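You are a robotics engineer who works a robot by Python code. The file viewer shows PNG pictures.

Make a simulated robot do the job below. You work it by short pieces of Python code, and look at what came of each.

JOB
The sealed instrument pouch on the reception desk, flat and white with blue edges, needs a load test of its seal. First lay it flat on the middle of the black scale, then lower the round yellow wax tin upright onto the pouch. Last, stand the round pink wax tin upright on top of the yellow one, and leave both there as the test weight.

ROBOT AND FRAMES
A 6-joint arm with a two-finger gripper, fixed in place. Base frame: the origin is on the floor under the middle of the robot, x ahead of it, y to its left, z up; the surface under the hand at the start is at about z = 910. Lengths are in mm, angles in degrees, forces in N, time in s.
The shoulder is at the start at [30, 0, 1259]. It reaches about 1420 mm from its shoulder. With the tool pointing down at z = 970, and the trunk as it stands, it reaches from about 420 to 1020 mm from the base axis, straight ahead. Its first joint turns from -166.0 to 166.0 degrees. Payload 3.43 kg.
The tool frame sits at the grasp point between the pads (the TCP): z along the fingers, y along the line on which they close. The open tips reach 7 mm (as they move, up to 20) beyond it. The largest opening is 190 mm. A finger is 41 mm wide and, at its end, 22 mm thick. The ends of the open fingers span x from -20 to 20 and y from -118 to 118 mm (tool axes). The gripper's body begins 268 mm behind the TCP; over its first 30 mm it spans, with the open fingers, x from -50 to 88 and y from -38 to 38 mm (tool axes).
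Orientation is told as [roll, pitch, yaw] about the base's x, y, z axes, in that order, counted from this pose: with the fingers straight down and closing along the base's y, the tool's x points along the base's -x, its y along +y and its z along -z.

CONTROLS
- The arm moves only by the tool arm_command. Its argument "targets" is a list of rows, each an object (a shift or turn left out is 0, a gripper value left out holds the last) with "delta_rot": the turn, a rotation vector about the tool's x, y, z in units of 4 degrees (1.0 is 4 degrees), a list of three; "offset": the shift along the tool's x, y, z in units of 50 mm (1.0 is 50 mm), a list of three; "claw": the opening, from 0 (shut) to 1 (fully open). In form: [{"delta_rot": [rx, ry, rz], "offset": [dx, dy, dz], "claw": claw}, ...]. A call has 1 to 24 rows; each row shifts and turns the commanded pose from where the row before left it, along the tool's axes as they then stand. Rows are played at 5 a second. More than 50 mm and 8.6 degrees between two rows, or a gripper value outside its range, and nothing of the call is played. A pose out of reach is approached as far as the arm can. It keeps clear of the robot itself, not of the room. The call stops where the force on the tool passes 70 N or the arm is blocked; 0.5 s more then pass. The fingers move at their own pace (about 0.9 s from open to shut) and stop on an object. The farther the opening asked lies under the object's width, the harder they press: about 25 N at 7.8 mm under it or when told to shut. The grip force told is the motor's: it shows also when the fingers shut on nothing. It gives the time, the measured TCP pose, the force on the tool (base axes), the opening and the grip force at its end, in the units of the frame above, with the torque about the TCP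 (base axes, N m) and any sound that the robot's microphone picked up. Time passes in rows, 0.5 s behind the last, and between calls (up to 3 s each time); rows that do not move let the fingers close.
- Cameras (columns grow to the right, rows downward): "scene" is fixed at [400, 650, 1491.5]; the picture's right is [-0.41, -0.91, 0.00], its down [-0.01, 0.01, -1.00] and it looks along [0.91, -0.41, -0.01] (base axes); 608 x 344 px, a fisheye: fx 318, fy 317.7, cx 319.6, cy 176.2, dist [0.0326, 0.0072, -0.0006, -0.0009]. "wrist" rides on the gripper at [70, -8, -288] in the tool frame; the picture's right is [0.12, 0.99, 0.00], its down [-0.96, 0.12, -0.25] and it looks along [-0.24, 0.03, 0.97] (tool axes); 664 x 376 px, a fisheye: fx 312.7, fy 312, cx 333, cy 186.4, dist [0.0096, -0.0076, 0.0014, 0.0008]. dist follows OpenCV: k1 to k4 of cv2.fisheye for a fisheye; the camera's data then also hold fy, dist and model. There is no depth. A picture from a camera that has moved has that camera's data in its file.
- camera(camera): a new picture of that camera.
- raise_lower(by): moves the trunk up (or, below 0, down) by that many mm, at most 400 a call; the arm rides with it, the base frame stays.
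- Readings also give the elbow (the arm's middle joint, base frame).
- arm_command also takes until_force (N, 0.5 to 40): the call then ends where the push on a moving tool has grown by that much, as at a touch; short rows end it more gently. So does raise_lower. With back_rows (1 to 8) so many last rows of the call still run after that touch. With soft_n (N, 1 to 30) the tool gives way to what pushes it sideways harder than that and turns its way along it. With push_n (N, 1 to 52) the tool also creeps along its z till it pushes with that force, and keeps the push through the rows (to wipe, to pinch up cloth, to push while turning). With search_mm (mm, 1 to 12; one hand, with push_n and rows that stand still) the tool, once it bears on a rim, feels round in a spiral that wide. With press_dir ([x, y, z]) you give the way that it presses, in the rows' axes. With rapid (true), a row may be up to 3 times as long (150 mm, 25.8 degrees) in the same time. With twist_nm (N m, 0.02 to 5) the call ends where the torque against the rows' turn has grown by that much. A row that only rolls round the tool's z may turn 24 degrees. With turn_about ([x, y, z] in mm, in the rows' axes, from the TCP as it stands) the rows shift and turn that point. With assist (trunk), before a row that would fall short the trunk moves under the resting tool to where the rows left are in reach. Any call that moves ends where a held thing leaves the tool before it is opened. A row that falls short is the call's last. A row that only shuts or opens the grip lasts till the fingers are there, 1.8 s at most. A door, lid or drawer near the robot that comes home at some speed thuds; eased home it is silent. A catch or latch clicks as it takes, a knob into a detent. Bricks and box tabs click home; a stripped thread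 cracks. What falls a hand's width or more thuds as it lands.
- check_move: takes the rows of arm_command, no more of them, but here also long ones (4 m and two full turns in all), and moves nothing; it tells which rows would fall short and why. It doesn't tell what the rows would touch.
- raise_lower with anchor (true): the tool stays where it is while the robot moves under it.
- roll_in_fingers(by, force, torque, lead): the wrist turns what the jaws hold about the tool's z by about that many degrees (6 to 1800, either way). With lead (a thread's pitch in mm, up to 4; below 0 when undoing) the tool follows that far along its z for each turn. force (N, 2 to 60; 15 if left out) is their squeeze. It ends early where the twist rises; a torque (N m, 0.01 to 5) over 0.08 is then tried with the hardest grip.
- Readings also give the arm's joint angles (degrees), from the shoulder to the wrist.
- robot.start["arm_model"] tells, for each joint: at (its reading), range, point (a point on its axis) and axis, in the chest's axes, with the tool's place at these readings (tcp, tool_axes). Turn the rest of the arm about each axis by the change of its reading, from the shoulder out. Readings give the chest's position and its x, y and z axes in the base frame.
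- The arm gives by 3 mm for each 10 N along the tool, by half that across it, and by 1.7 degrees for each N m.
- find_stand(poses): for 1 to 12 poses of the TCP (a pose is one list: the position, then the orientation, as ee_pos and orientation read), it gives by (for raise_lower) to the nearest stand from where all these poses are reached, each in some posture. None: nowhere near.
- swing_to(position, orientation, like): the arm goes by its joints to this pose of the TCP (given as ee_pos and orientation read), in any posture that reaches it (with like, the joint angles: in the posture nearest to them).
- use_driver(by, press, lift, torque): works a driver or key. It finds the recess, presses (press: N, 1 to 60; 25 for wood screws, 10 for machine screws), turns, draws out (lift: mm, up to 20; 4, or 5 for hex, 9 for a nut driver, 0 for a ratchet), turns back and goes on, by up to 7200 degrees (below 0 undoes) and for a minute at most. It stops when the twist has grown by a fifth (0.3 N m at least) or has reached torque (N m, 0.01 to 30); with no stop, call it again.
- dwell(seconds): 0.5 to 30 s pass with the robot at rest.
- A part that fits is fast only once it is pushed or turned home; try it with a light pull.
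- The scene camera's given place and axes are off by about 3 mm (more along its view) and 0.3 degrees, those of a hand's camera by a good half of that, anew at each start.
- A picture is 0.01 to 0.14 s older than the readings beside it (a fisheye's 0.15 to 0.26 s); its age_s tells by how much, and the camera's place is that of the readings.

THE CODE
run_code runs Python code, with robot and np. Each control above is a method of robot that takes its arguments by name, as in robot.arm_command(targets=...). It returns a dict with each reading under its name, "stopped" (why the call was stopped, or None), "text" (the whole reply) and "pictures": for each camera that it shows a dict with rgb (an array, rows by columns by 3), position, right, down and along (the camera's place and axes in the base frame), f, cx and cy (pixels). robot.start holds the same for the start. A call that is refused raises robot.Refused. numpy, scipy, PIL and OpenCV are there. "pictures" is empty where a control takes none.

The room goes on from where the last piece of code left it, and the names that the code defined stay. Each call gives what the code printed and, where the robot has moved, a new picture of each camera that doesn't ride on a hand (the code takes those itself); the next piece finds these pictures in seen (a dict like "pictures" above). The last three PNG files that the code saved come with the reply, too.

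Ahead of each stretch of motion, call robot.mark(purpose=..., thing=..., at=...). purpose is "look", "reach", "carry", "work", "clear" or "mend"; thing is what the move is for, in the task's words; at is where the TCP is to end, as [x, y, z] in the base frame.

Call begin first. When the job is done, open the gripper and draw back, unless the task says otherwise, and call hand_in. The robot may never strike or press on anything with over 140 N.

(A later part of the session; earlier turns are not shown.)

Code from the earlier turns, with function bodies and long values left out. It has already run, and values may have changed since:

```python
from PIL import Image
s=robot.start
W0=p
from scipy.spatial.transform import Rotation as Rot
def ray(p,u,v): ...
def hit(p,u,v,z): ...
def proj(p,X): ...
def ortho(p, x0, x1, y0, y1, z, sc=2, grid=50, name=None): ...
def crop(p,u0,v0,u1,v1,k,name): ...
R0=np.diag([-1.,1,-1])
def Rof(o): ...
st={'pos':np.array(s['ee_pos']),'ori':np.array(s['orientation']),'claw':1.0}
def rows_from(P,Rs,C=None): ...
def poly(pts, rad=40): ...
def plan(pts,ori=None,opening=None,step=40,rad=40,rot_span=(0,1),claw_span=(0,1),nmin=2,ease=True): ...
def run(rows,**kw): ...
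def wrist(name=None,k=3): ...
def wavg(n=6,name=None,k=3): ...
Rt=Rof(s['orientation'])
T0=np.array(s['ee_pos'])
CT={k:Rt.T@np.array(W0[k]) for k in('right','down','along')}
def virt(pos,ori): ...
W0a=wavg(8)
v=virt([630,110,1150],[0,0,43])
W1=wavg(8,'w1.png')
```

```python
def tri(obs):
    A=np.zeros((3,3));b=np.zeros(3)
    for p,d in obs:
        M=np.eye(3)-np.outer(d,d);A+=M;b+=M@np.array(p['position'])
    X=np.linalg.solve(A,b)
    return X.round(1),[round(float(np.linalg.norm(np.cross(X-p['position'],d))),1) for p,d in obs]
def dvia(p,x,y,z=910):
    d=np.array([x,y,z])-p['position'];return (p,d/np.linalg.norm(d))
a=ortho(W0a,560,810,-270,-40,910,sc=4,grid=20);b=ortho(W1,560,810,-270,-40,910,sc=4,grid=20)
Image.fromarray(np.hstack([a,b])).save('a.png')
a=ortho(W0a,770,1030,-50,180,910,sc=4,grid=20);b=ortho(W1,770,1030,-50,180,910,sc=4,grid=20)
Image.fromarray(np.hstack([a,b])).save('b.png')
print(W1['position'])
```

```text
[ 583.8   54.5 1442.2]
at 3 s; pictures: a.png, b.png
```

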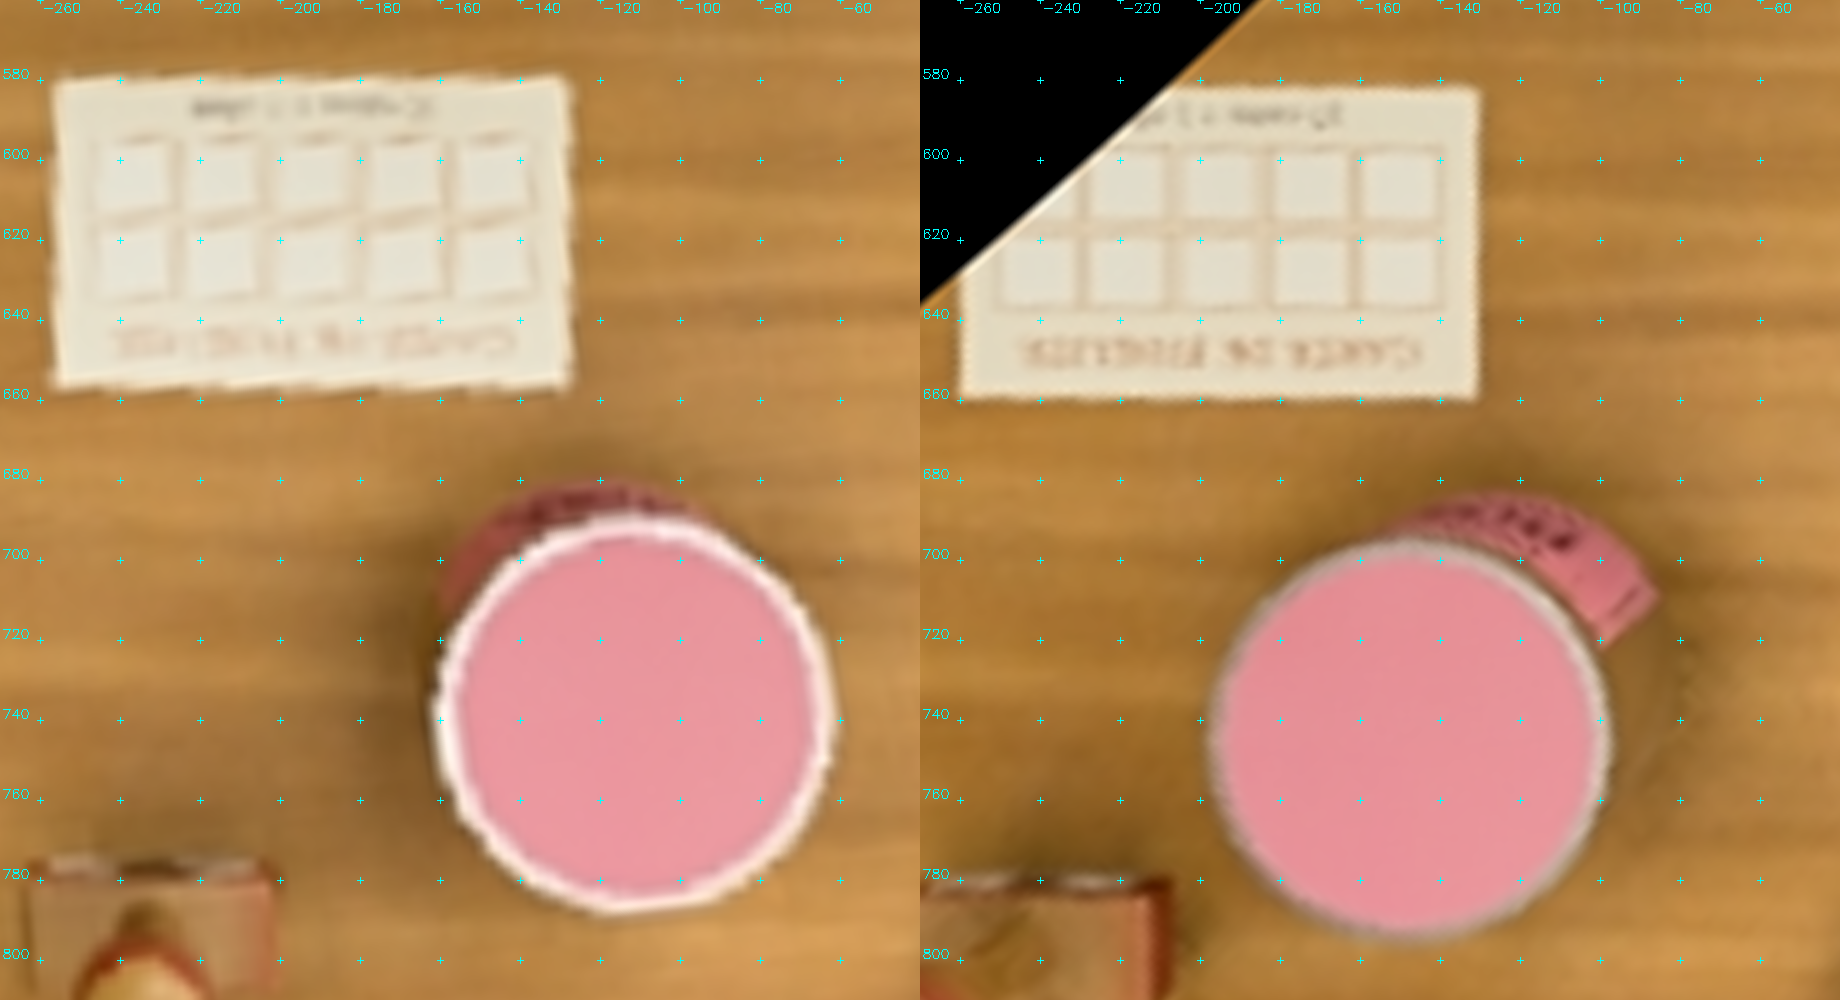

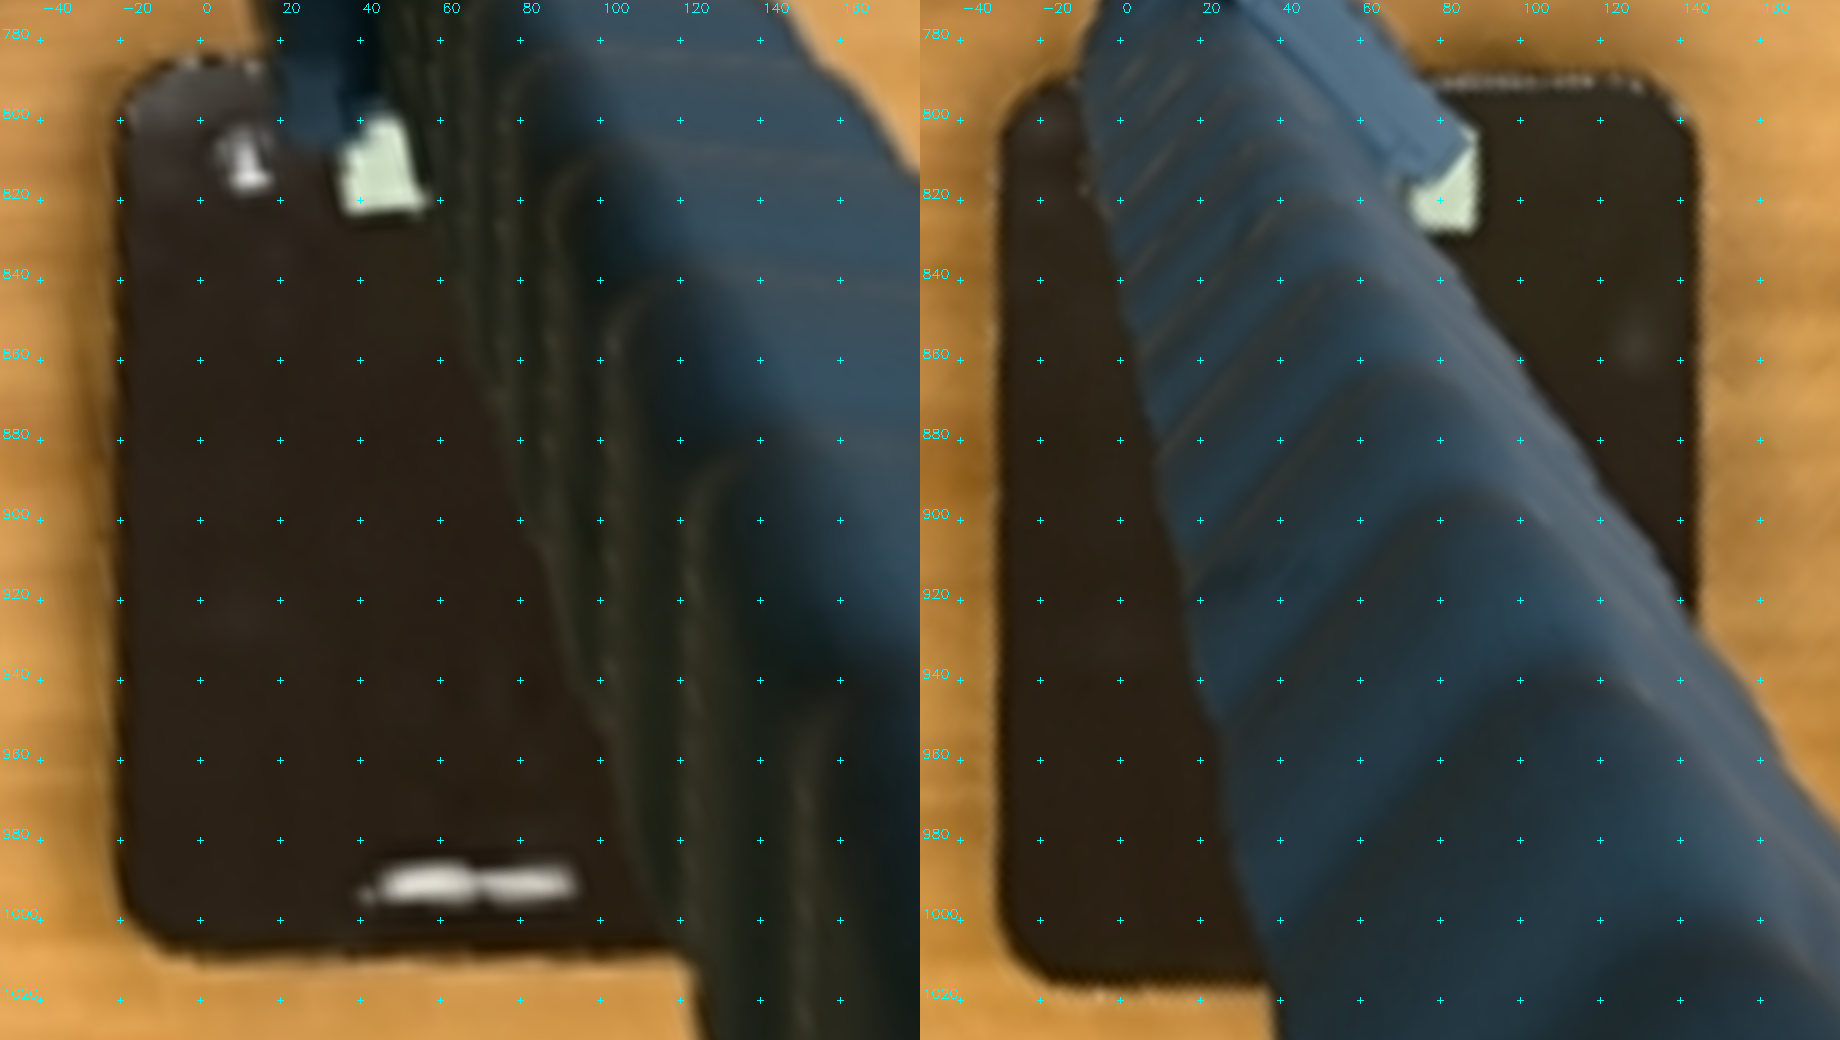

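```python
print('card',tri([dvia(W0a,656.5,-127),dvia(W1,659.7,-130.5)]),tri([dvia(W0a,579.5,-127.5),dvia(W1,582,-130.3)]),tri([dvia(W0a,657,-256.5),dvia(W1,659.7,-260)]))
print('pink',tri([dvia(W0a,738.3,-111.5),dvia(W1,744.5,-147.7)]))
r=run(plan([[598,450,1020]],[0,0,90],100,step=48))
W2=wavg(8,'w2.png')
ortho(W2,500,700,280,600,910,sc=5,grid=20,name='o2.png')
```

```text
card (array([ 657.2, -127.9,  917.5]), [1.5, 1.5]) (array([ 580.8, -128.3,  915.9]), [1.2, 1.2]) (array([ 657.5, -255.9,  916.9]), [1.2, 1.2])
pink (array([ 723.2, -122.3,  976.9]), [1.0, 1.0])
clock: 6.0
ee_pos: [601.3, 452.2, 1015.5]
orientation: [0.0, 0.3, 89.7]
ft_force: [-0.4, -0.5, 1.0]
ft_torque: [0.0, -0.04, 0.02]
opening: 98.9
finger_force: 0.1
joint angles: [-38.5, 37.1, 0.0, 94.8, -0.4, 48.3, -51.0]
elbow: [327.1, 236.8, 1686.1]
joints allow a turn about the tool's z of: [220.0, -120.0]
trunk travel left (down, up): [-236.0, 204.0]
chest position: [0.8, -0.3, 1258.5]
chest axes: [[1.0, -0.0001, -0.0005], [0.0001, 1.0, 0.0], [0.0005, 0.0, 1.0]]
at 6 s; pictures: scene, w2.png, o2.png
```

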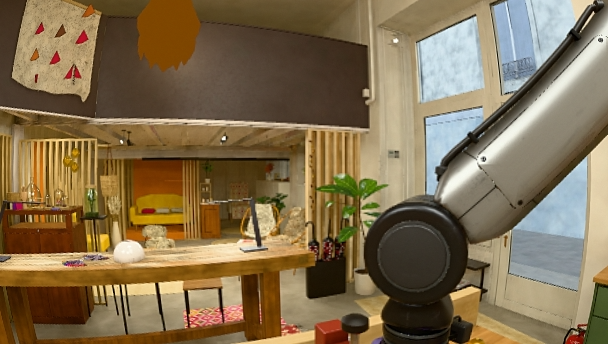

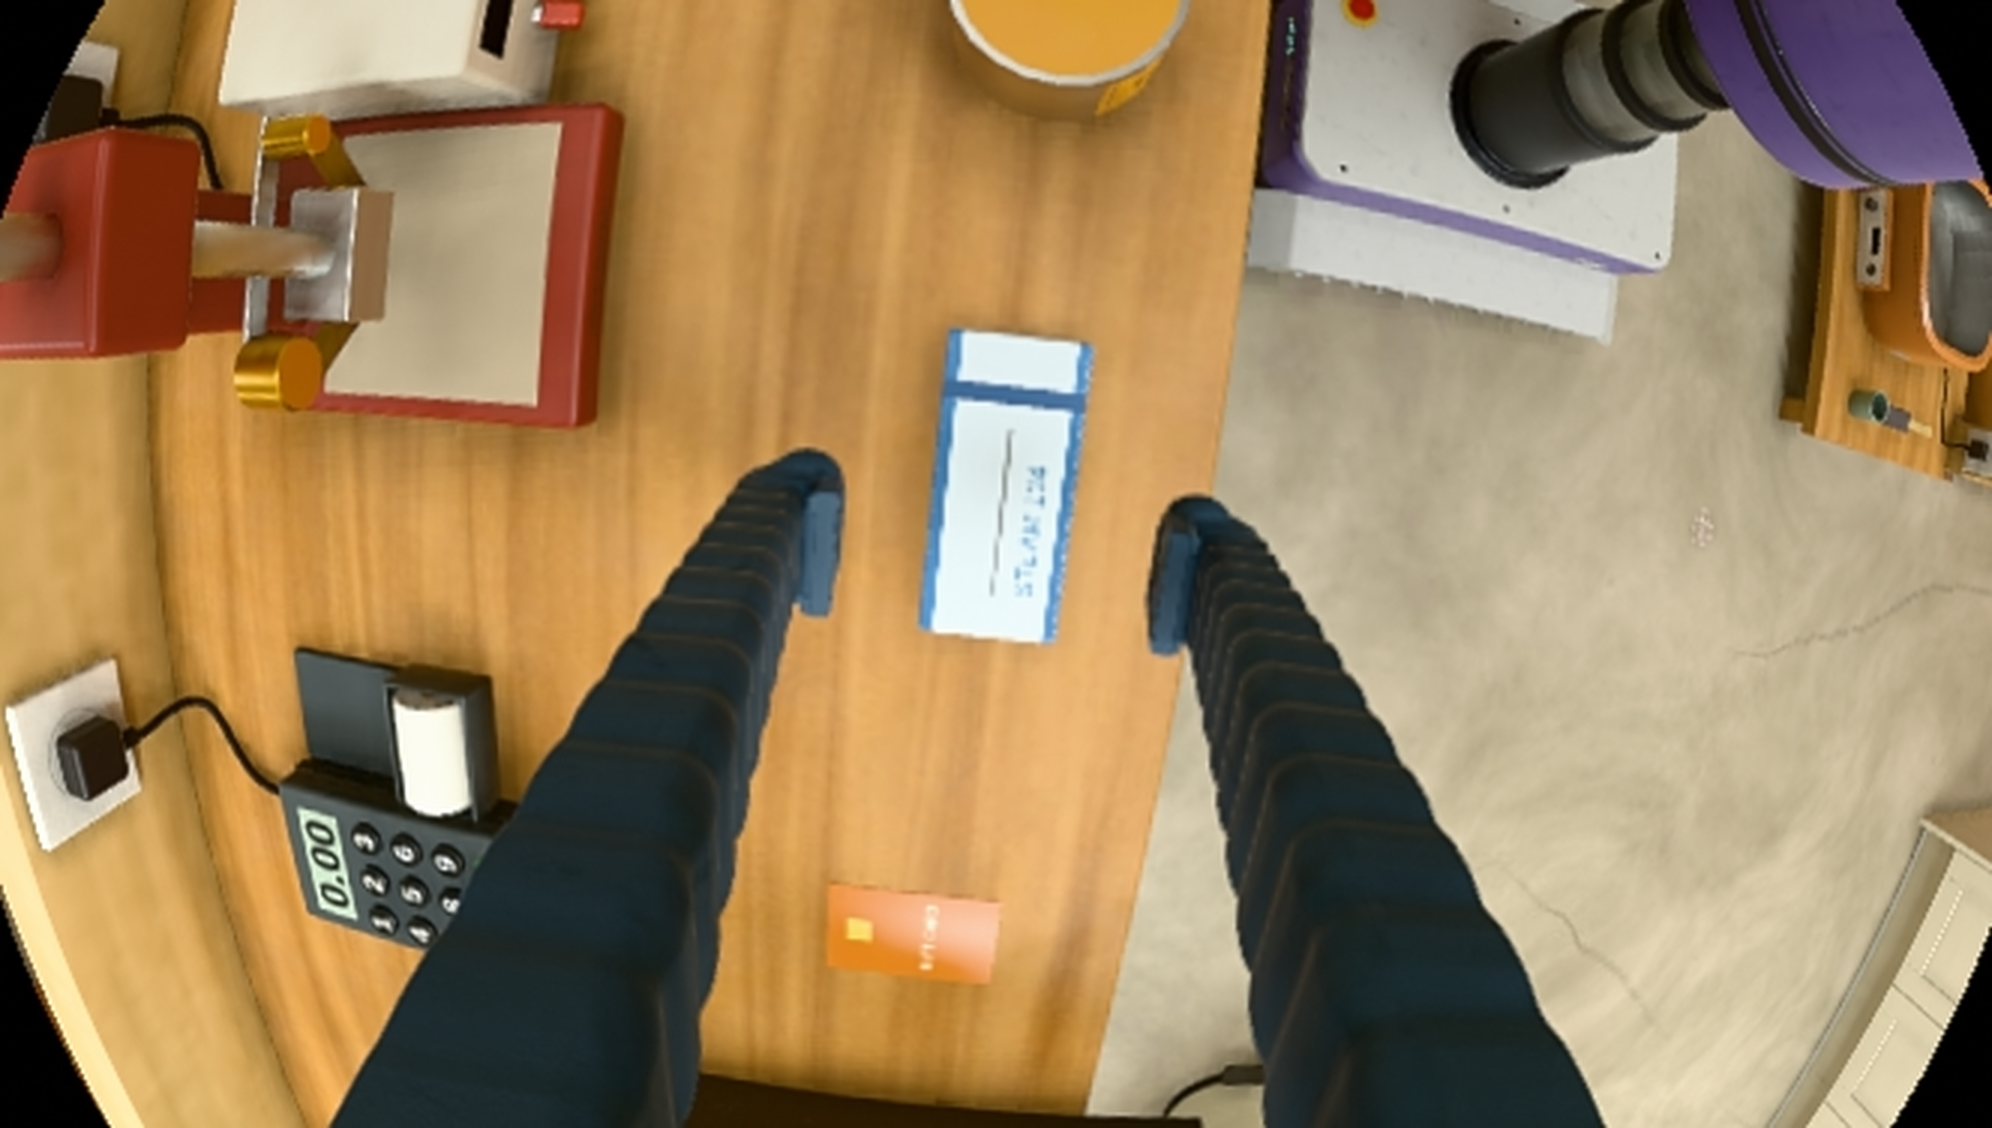

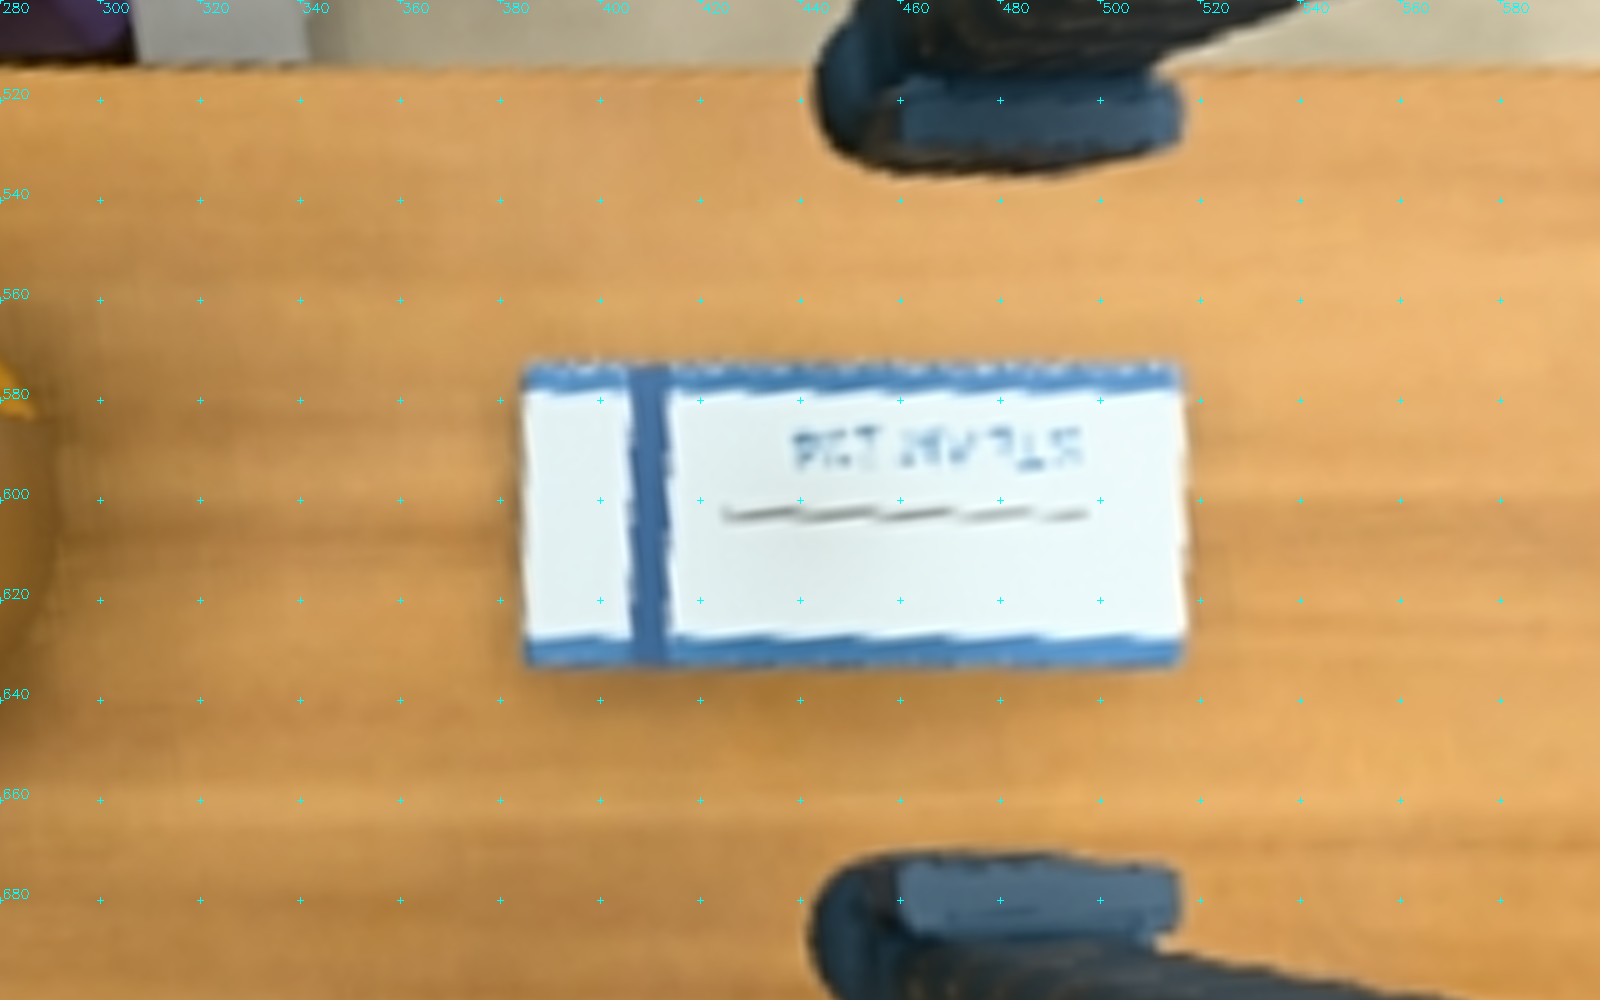

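```python
am=s['arm_model']
def fk(r):
    q=np.array(r['joint angles'])-np.array(am['at'])
    R=np.eye(3);t=np.zeros(3)
    for i in range(7):
        ax=np.array(am['axis'][i]);n=np.linalg.norm(ax)
        if n<0.5: continue
        Ri=Rot.from_rotvec(ax/n*np.radians(q[i])).as_matrix();pt=np.array(am['point'][i])
        t=t+R@(pt-Ri@pt);R=R@Ri
    X=R@np.array(am['tcp'])+t;A=R@np.array(am['tool_axes']).T
    Cx=np.array(r['chest axes']).T
    return (Cx@X+np.array(r['chest position'])).round(1),Rot.from_matrix(Cx@A@R0).as_euler('xyz',degrees=True).round(2)
print(fk(s),s['ee_pos'])
print(fk({'joint angles':[-10.3, 19.3, 0.0, 105.7, 0.2, 55.1, -33.0],'chest position':[0.8,-0.4,1258.4],'chest axes':r['chest axes']}))
print(fk(r),r['ee_pos'],r['orientation'])
print(W2['position'],virt(r['ee_pos'],r['orientation'])['position'])
a=ortho(W0a,500,700,280,760,910,sc=3.5,grid=20);b=ortho(W2,500,700,280,760,910,sc=3.5,grid=20)
Image.fromarray(np.vstack([a,b])).save('a.png')
```

```text
(array([ 659. , -204.9, 1240.1]), array([-0.01,  0.  , -0.02])) [659.8, -204.0, 1236.0]
(array([ 628.1,  109.4, 1158.4]), array([ 1.800e-01, -1.000e-02,  4.317e+01]))
(array([ 601.3,  451.3, 1019. ]), array([-5.000e-02,  3.600e-01,  8.975e+01])) [601.3, 452.2, 1015.5] [0.0, 0.3, 89.7]
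[ 611.7  384.  1303.5] [ 609.24394169  384.17676344 1304.98164549]
at 6 s; pictures: a.png
```

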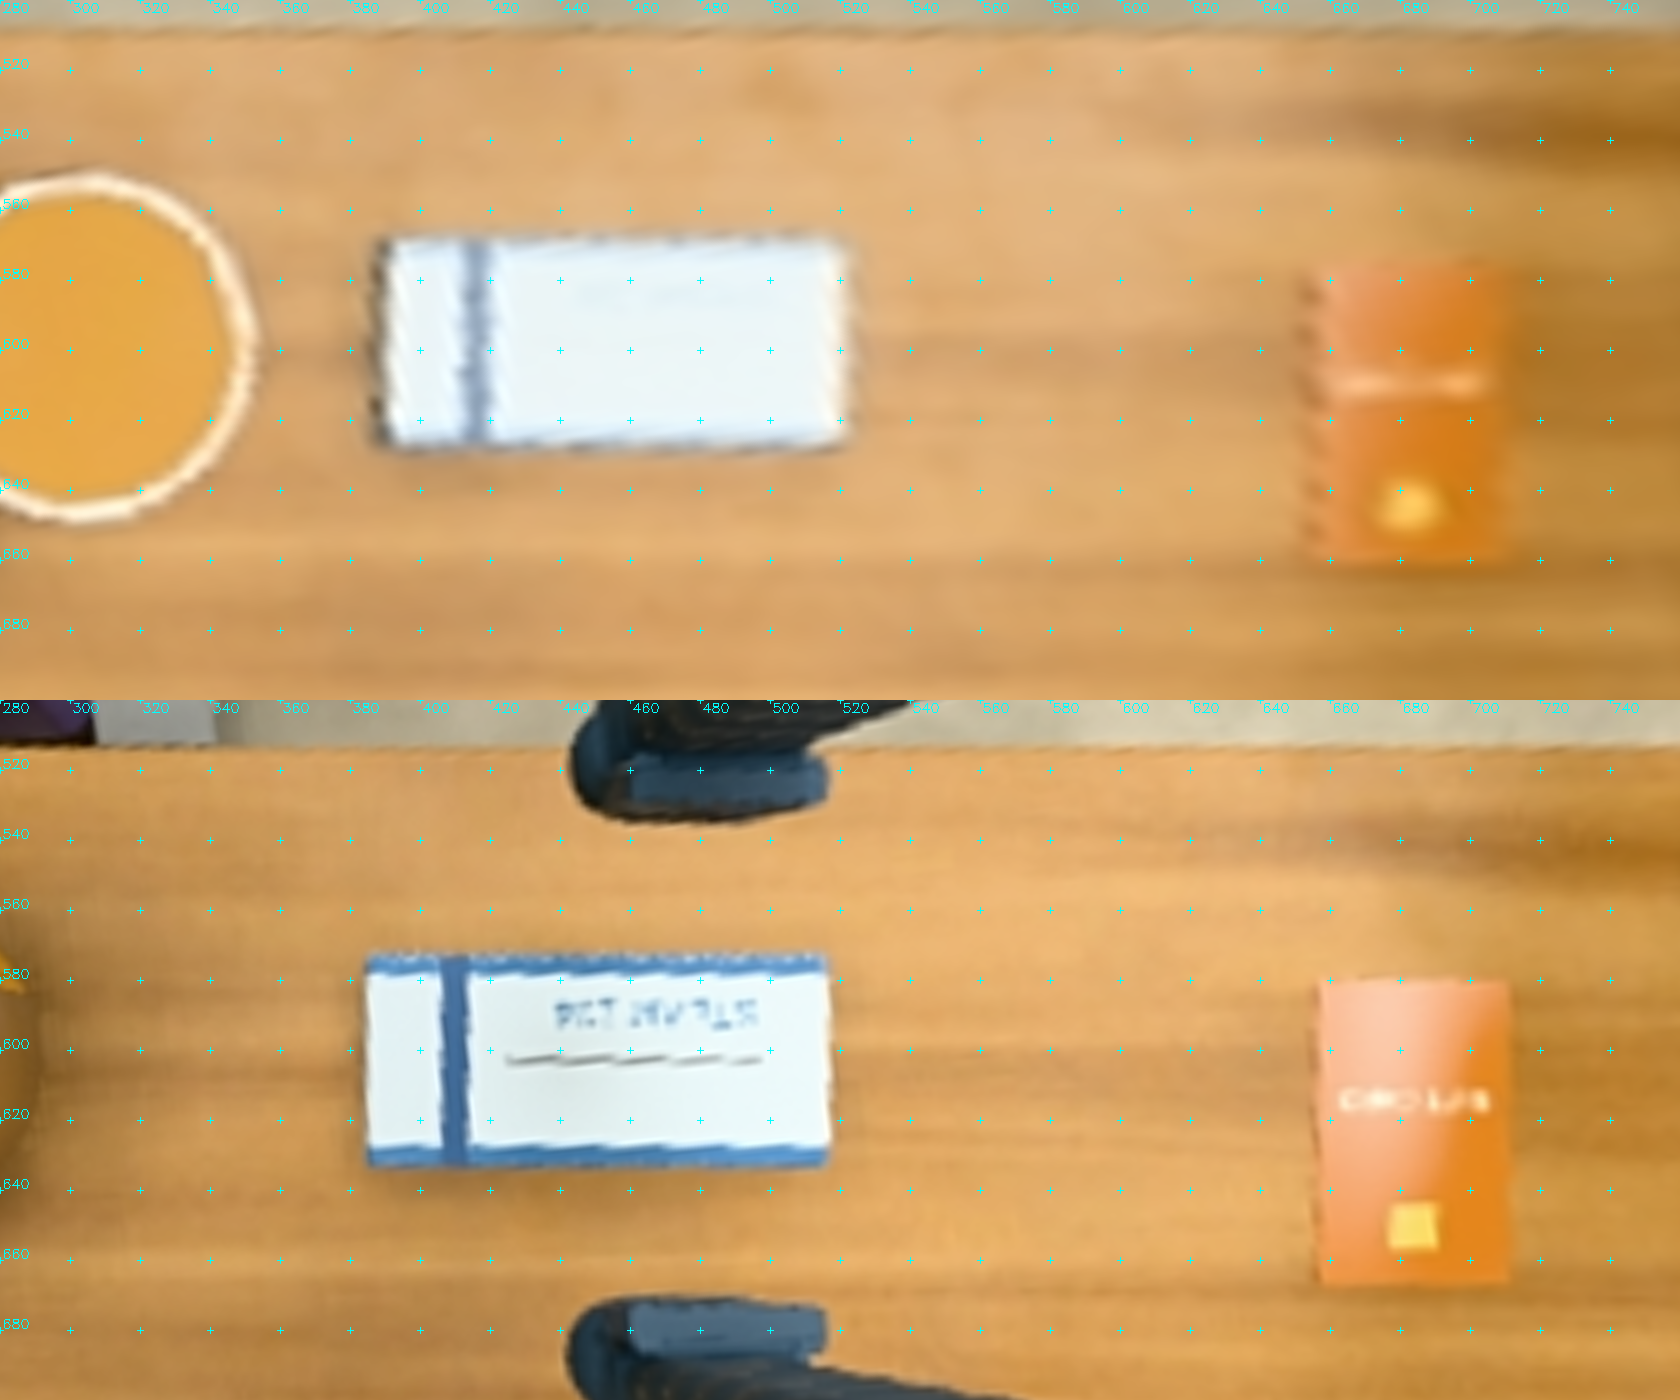

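```python
def tool_of(p):
    A=np.array([p[k] for k in('right','down','along')]).T
    B=np.array([CT[k] for k in('right','down','along')]).T
    R=Rot.from_matrix(A@B.T).as_matrix()
    return np.array(p['position'])-R@CT['position'],Rot.from_matrix(R@R0).as_euler('xyz',degrees=True)
print(CT)
for p in (W0,W0a,W1,W2): print([a.round(2) for a in tool_of(p)])
q=robot.camera(camera='wrist');print({k:v for k,v in q.items() if k!='pictures'})
# finger tips in the picture
ortho(W2,520,690,400,510,1015,sc=8,grid=10,name='a.png')
```

```text
{'right': array([ 1.18799994e-01,  9.92900000e-01, -1.07345162e-04]), 'down': array([-0.96272841,  0.1151    , -0.2446201 ]), 'along': array([-0.24280806,  0.0292    ,  0.96962526]), 'position': array([  69.49549349,   -8.3       , -289.12173281])}
[array([ 659.8, -204. , 1236. ]), array([ 0. , -0.1, -0. ])]
[array([ 659.8, -204. , 1236. ]), array([ 0. , -0.1, -0. ])]
[array([ 628.66,  109.66, 1153.35]), array([ 0.24, -0.19, 43.17])]
[array([ 604.07,  452.61, 1014.15]), array([-7.000e-02,  1.800e-01,  8.974e+01])]
{'stopped': None, 'text': 'taken', 'taken': ''}
at 6 s; pictures: a.png
```

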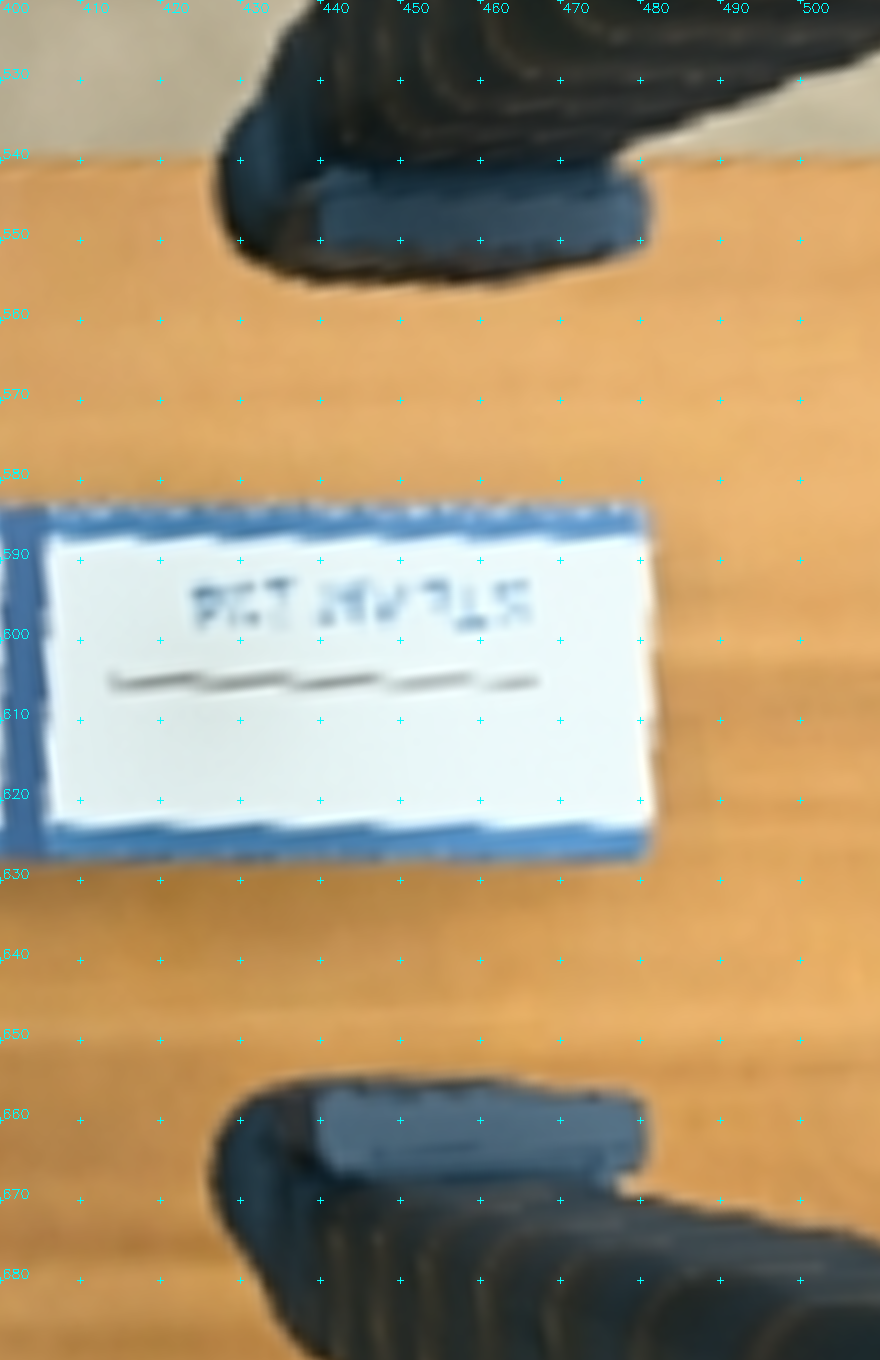

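```python
CT['position']=np.array([70,-8,-288.])
st['ori']=np.array([0,0.2,89.8])
robot.mark(purpose='reach',thing='sealed instrument pouch',at=[599.5,449.5,930])
r=run(plan([[599.5,449.5,939]],[0,0,90],80,step=25))
W3=wavg(6)
print([a.round(2) for a in tool_of(W3)],fk(r))
ortho(W3,520,690,360,540,916,sc=6,grid=10,name='a.png')
```

```text
clock: 7.6
ee_pos: [599.7, 446.3, 937.9]
orientation: [-0.2, 0.2, 89.7]
ft_force: [-0.1, 0.3, -0.8]
ft_torque: [-0.04, 0.03, 0.0]
opening: 79.2
finger_force: 0.0
joint angles: [-38.3, 41.7, 0.0, 98.2, -0.5, 40.1, -51.0]
elbow: [355.2, 254.1, 1656.0]
joints allow a turn about the tool's z of: [220.0, -120.0]
trunk travel left (down, up): [-236.0, 204.0]
chest position: [1.0, -0.2, 1258.5]
chest axes: [[1.0, -0.0001, -0.0008], [0.0001, 1.0, -0.0002], [0.0008, 0.0002, 1.0]]
[array([601.87, 447.06, 937.09]), array([-1.700e-01,  7.000e-02,  8.974e+01])] (array([599.8, 446.6, 940.6]), array([-0.2 ,  0.26, 89.67]))
at 8 s; pictures: scene, a.png
```

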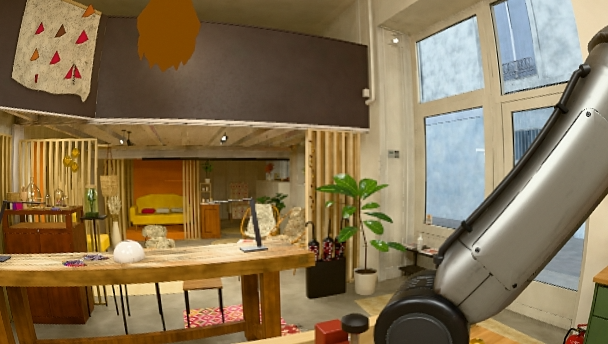

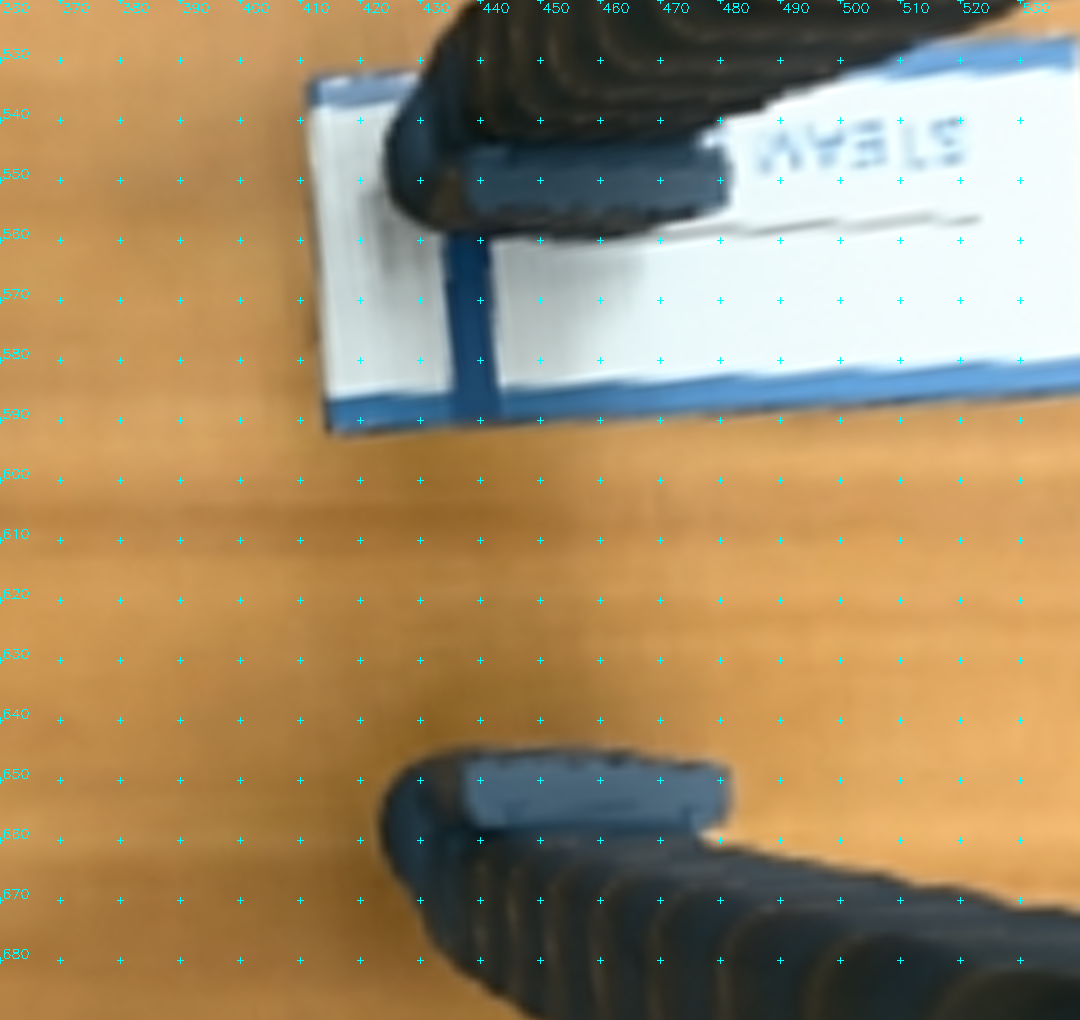

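```python
W4=wavg(6,'w4.png')
print([a.round(2) for a in tool_of(W4)])
ortho(W4,490,690,370,590,916,sc=6,grid=10,name='a.png')
```

```text
[array([601.87, 447.06, 937.09]), array([-1.700e-01,  7.000e-02,  8.974e+01])]
at 8 s; pictures: w4.png, a.png
```

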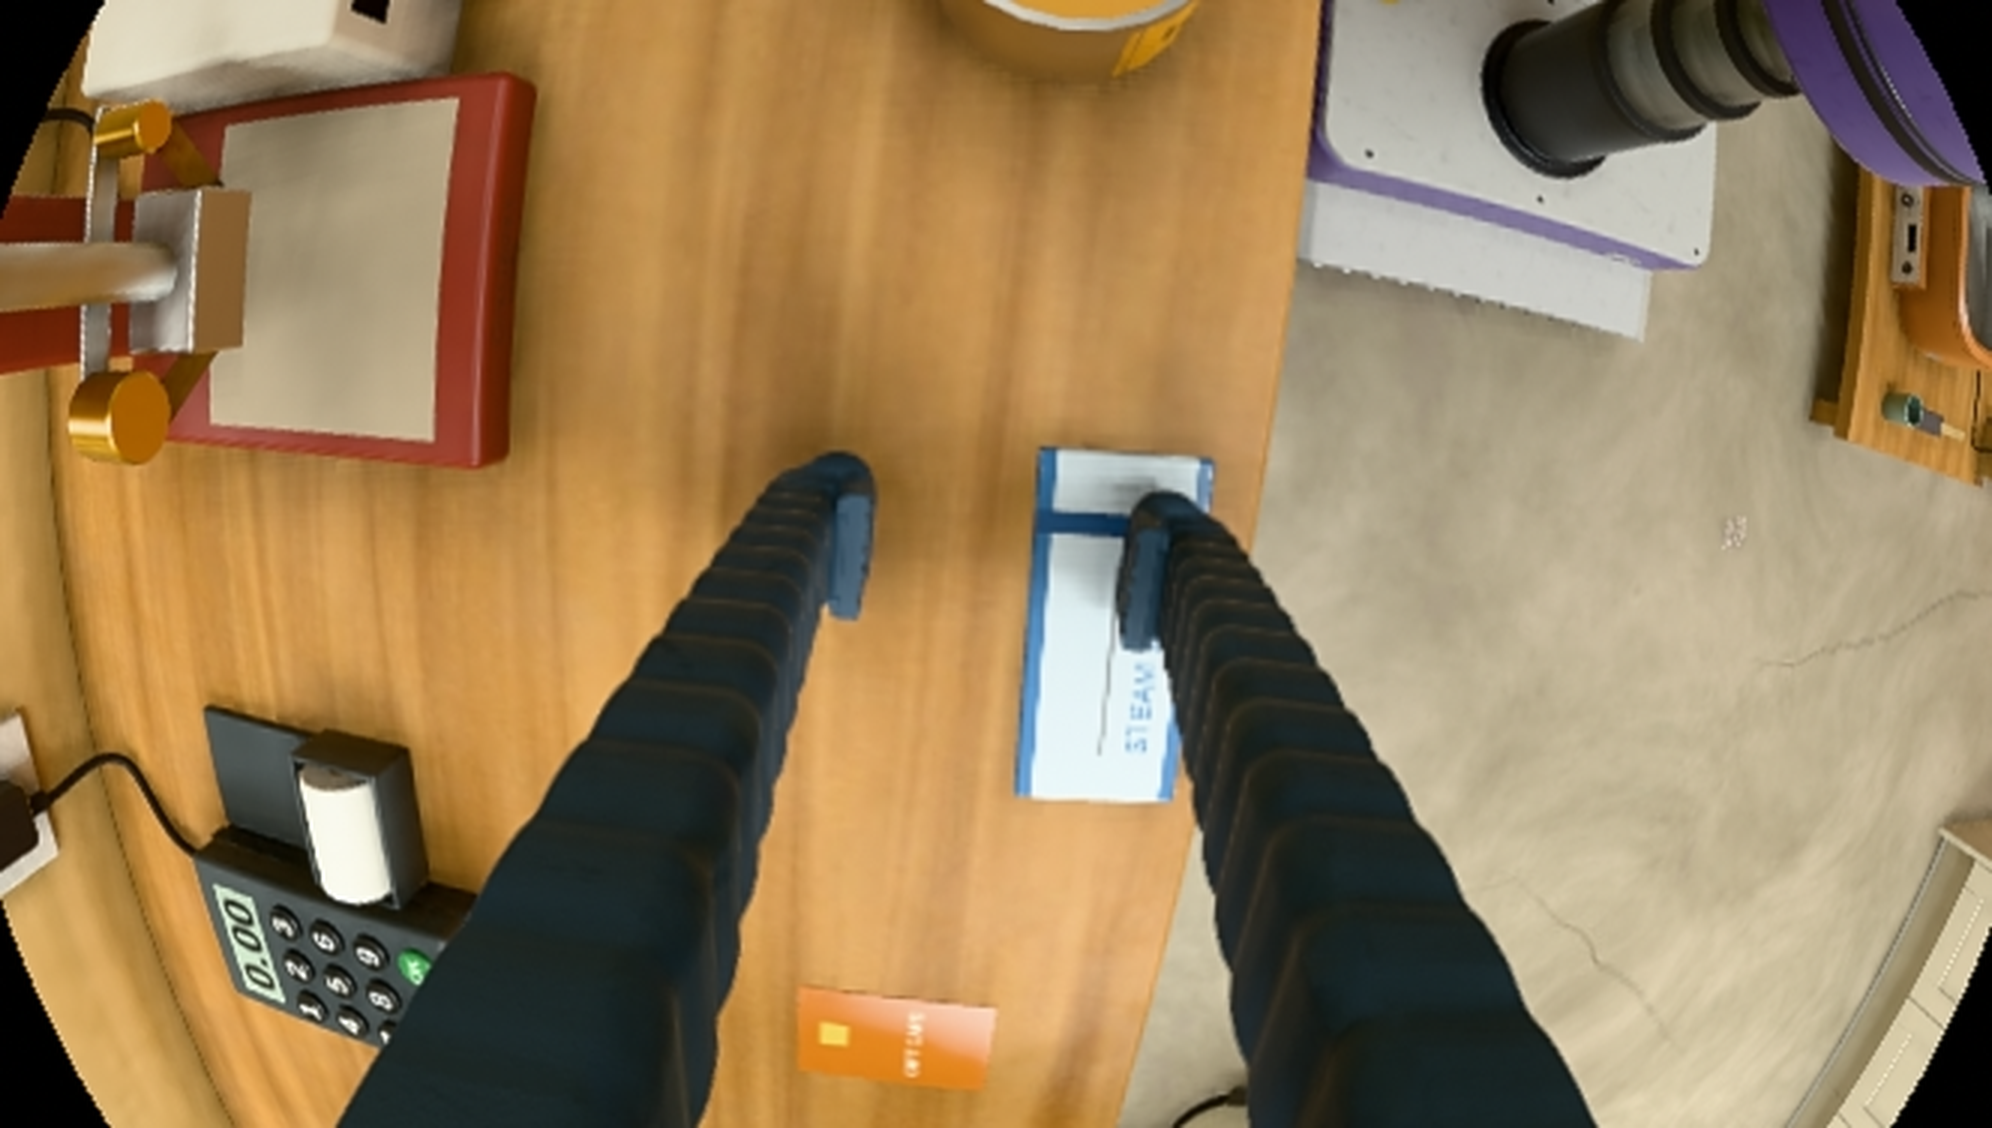

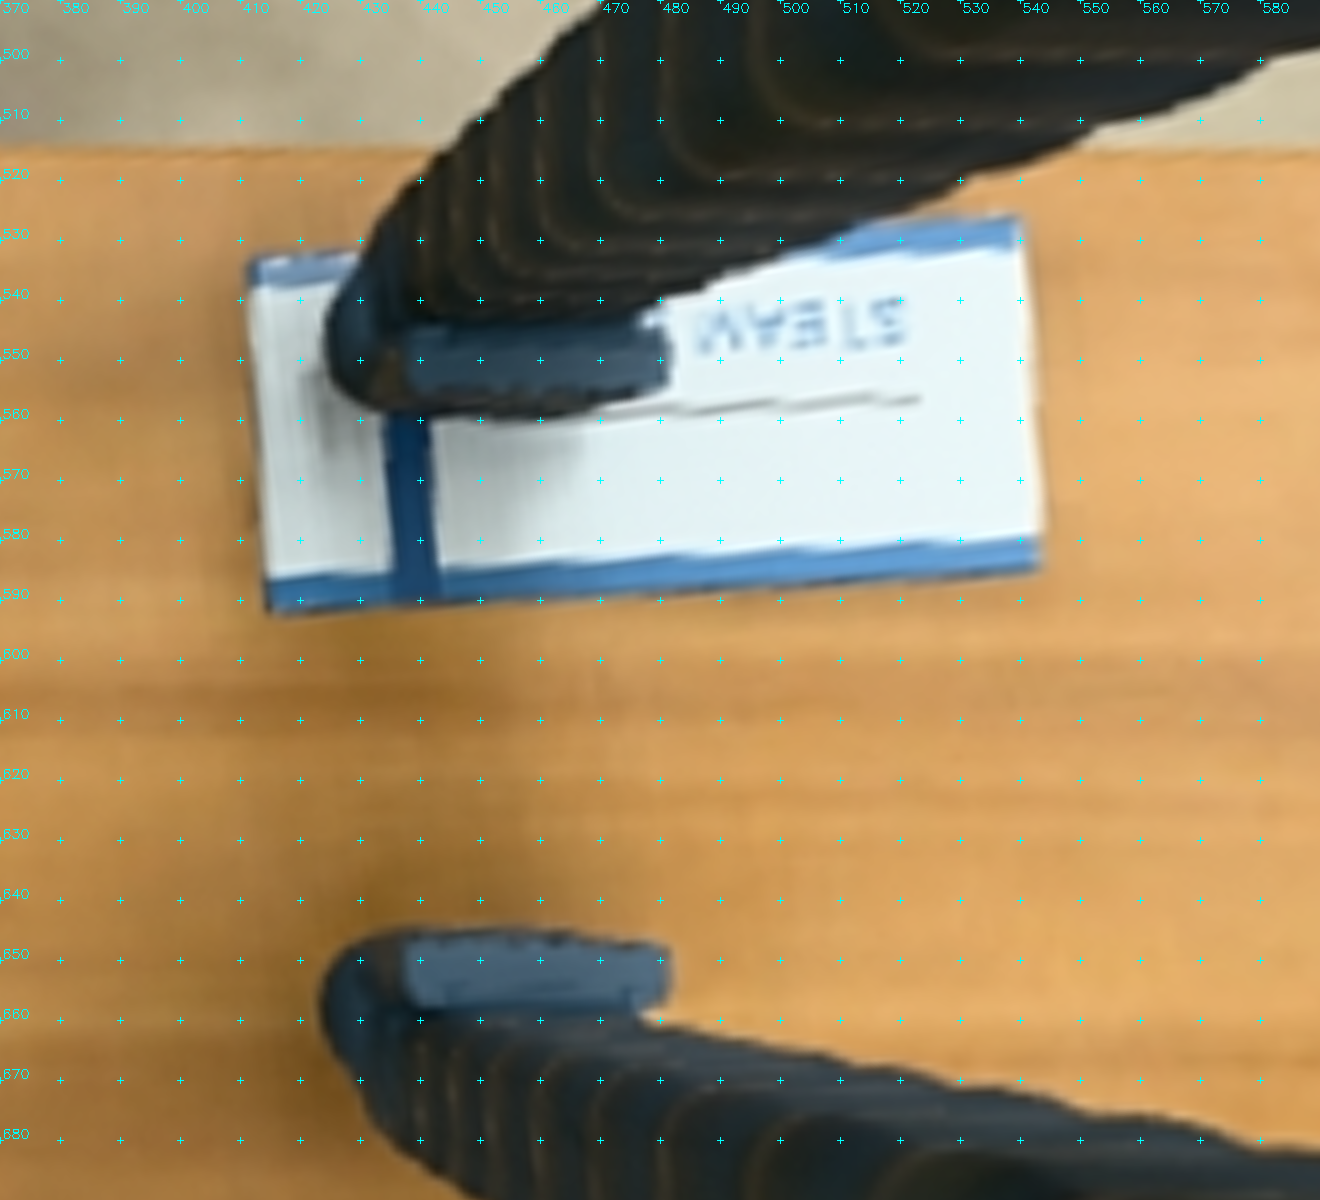

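```python
robot.mark(purpose='mend',thing='sealed instrument pouch',at=[556.3,476.5,930])
st['ori']=np.array([-0.15,0.15,89.75])
r=run(plan([[597,448,953],[556.3,476.5,953],[556.3,476.5,939]],[0,0,93.1],76,step=16,rad=14))
W5=wavg(6)
print([a.round(2) for a in tool_of(W5)],fk(r))
ortho(W5,480,640,390,570,916,sc=6,grid=10,name='a.png')
```

```text
clock: 9.5
ee_pos: [555.2, 477.7, 942.0]
orientation: [0.0, 0.1, 93.1]
ft_force: [-0.2, 0.3, 1.5]
ft_torque: [-0.03, 0.0, -0.03]
opening: 76.0
finger_force: 0.1
joint angles: [-42.4, 40.4, 0.0, 100.5, -0.2, 39.1, -50.6]
elbow: [328.5, 272.5, 1661.7]
joints allow a turn about the tool's z of: [220.0, -120.0]
trunk travel left (down, up): [-236.0, 204.0]
chest position: [1.0, -0.2, 1258.4]
chest axes: [[1.0, 0.0, -0.0007], [0.0, 1.0, -0.0002], [0.0007, 0.0002, 1.0]]
[array([555.56, 477.7 , 941.19]), array([ 4.000e-02, -7.000e-02,  9.313e+01])] (array([554.9, 477.7, 944.4]), array([-8.000e-02,  1.100e-01,  9.315e+01]))
at 9 s; pictures: scene, a.png
```

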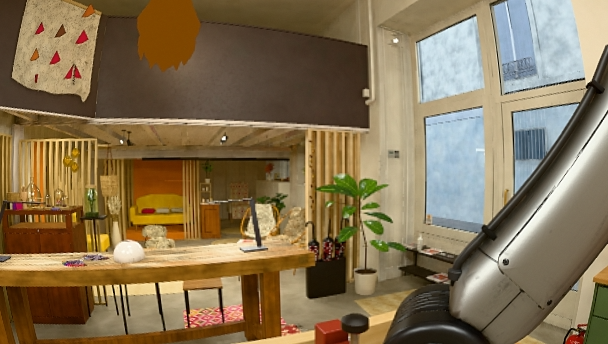

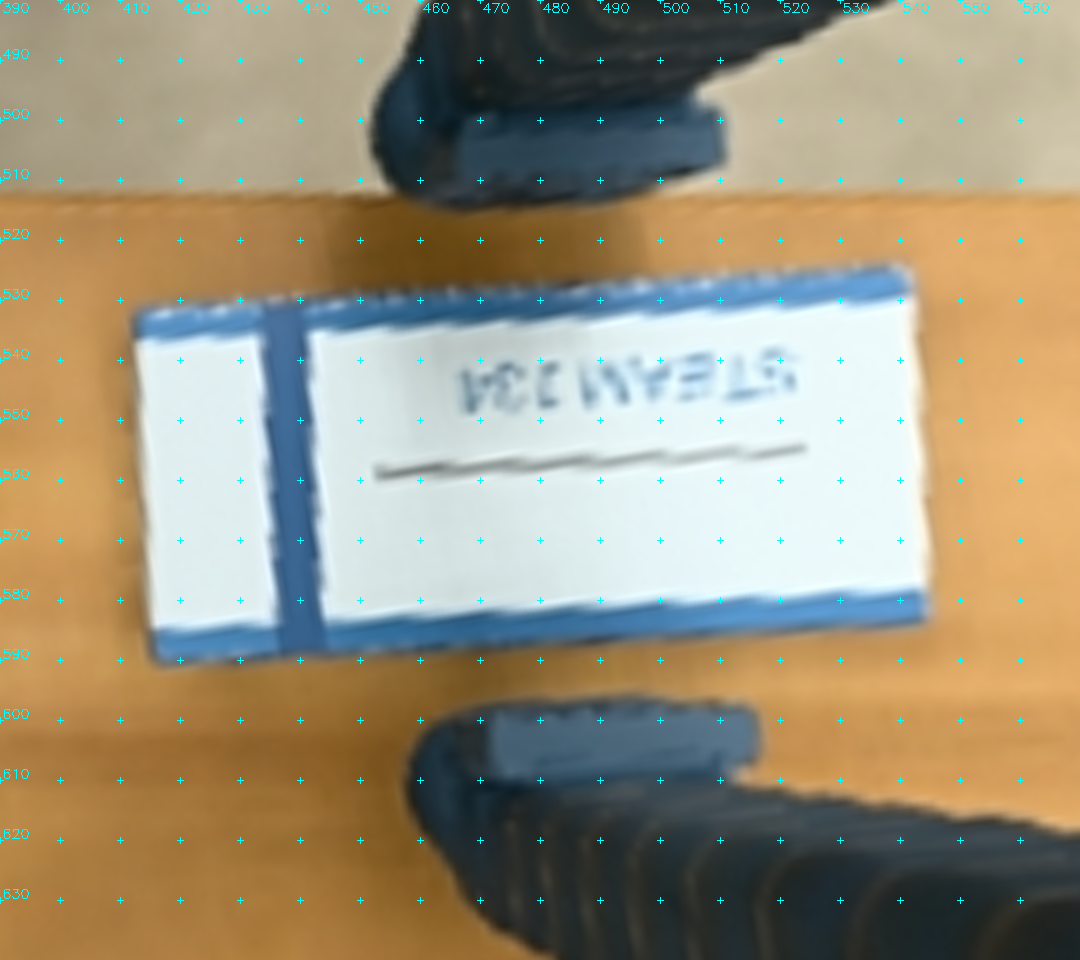

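```python
def brow(d,claw=None):
    row={'offset':(Rof(st['ori']).T@np.array(d,float)/50).tolist()}
    if claw is not None: row['claw']=claw/190
    return row
robot.mark(purpose='reach',thing='sealed instrument pouch',at=[556.5,478,930])
rows=[brow([0.6,0.2,-3]),brow([0.6,0.2,-3])]+[brow([0,0,-1.0])]*14+[brow([0,0,1.2])]
r=run(rows,until_force=3.5,back_rows=1)
W6=wavg(6)
print([a.round(2) for a in tool_of(W6)],fk(r))
ortho(W6,480,640,390,570,916,sc=6,grid=10,name='a.png')
```

```text
clock: 12.7
ee_pos: [557.6, 478.7, 930.0]
orientation: [0.1, 0.1, 93.1]
ft_force: [0.8, 0.1, -0.5]
ft_torque: [-0.02, 0.01, 0.0]
opening: 76.0
finger_force: 0.3
joint angles: [-42.3, 41.4, 0.0, 100.4, -0.1, 38.3, -50.7]
elbow: [334.7, 276.1, 1658.1]
joints allow a turn about the tool's z of: [220.0, -120.0]
a touch in row 10; it went on from row 17
trunk travel left (down, up): [-236.0, 204.0]
chest position: [1.1, -0.2, 1258.4]
chest axes: [[1.0, 0.0, -0.0008], [0.0, 1.0, -0.0002], [0.0008, 0.0002, 1.0]]
[array([559.72, 477.97, 929.68]), array([1.000e-02, 2.000e-02, 9.306e+01])] (array([556.5, 478.1, 932.5]), array([4.000e-02, 1.200e-01, 9.307e+01]))
at 13 s; pictures: scene, a.png
```

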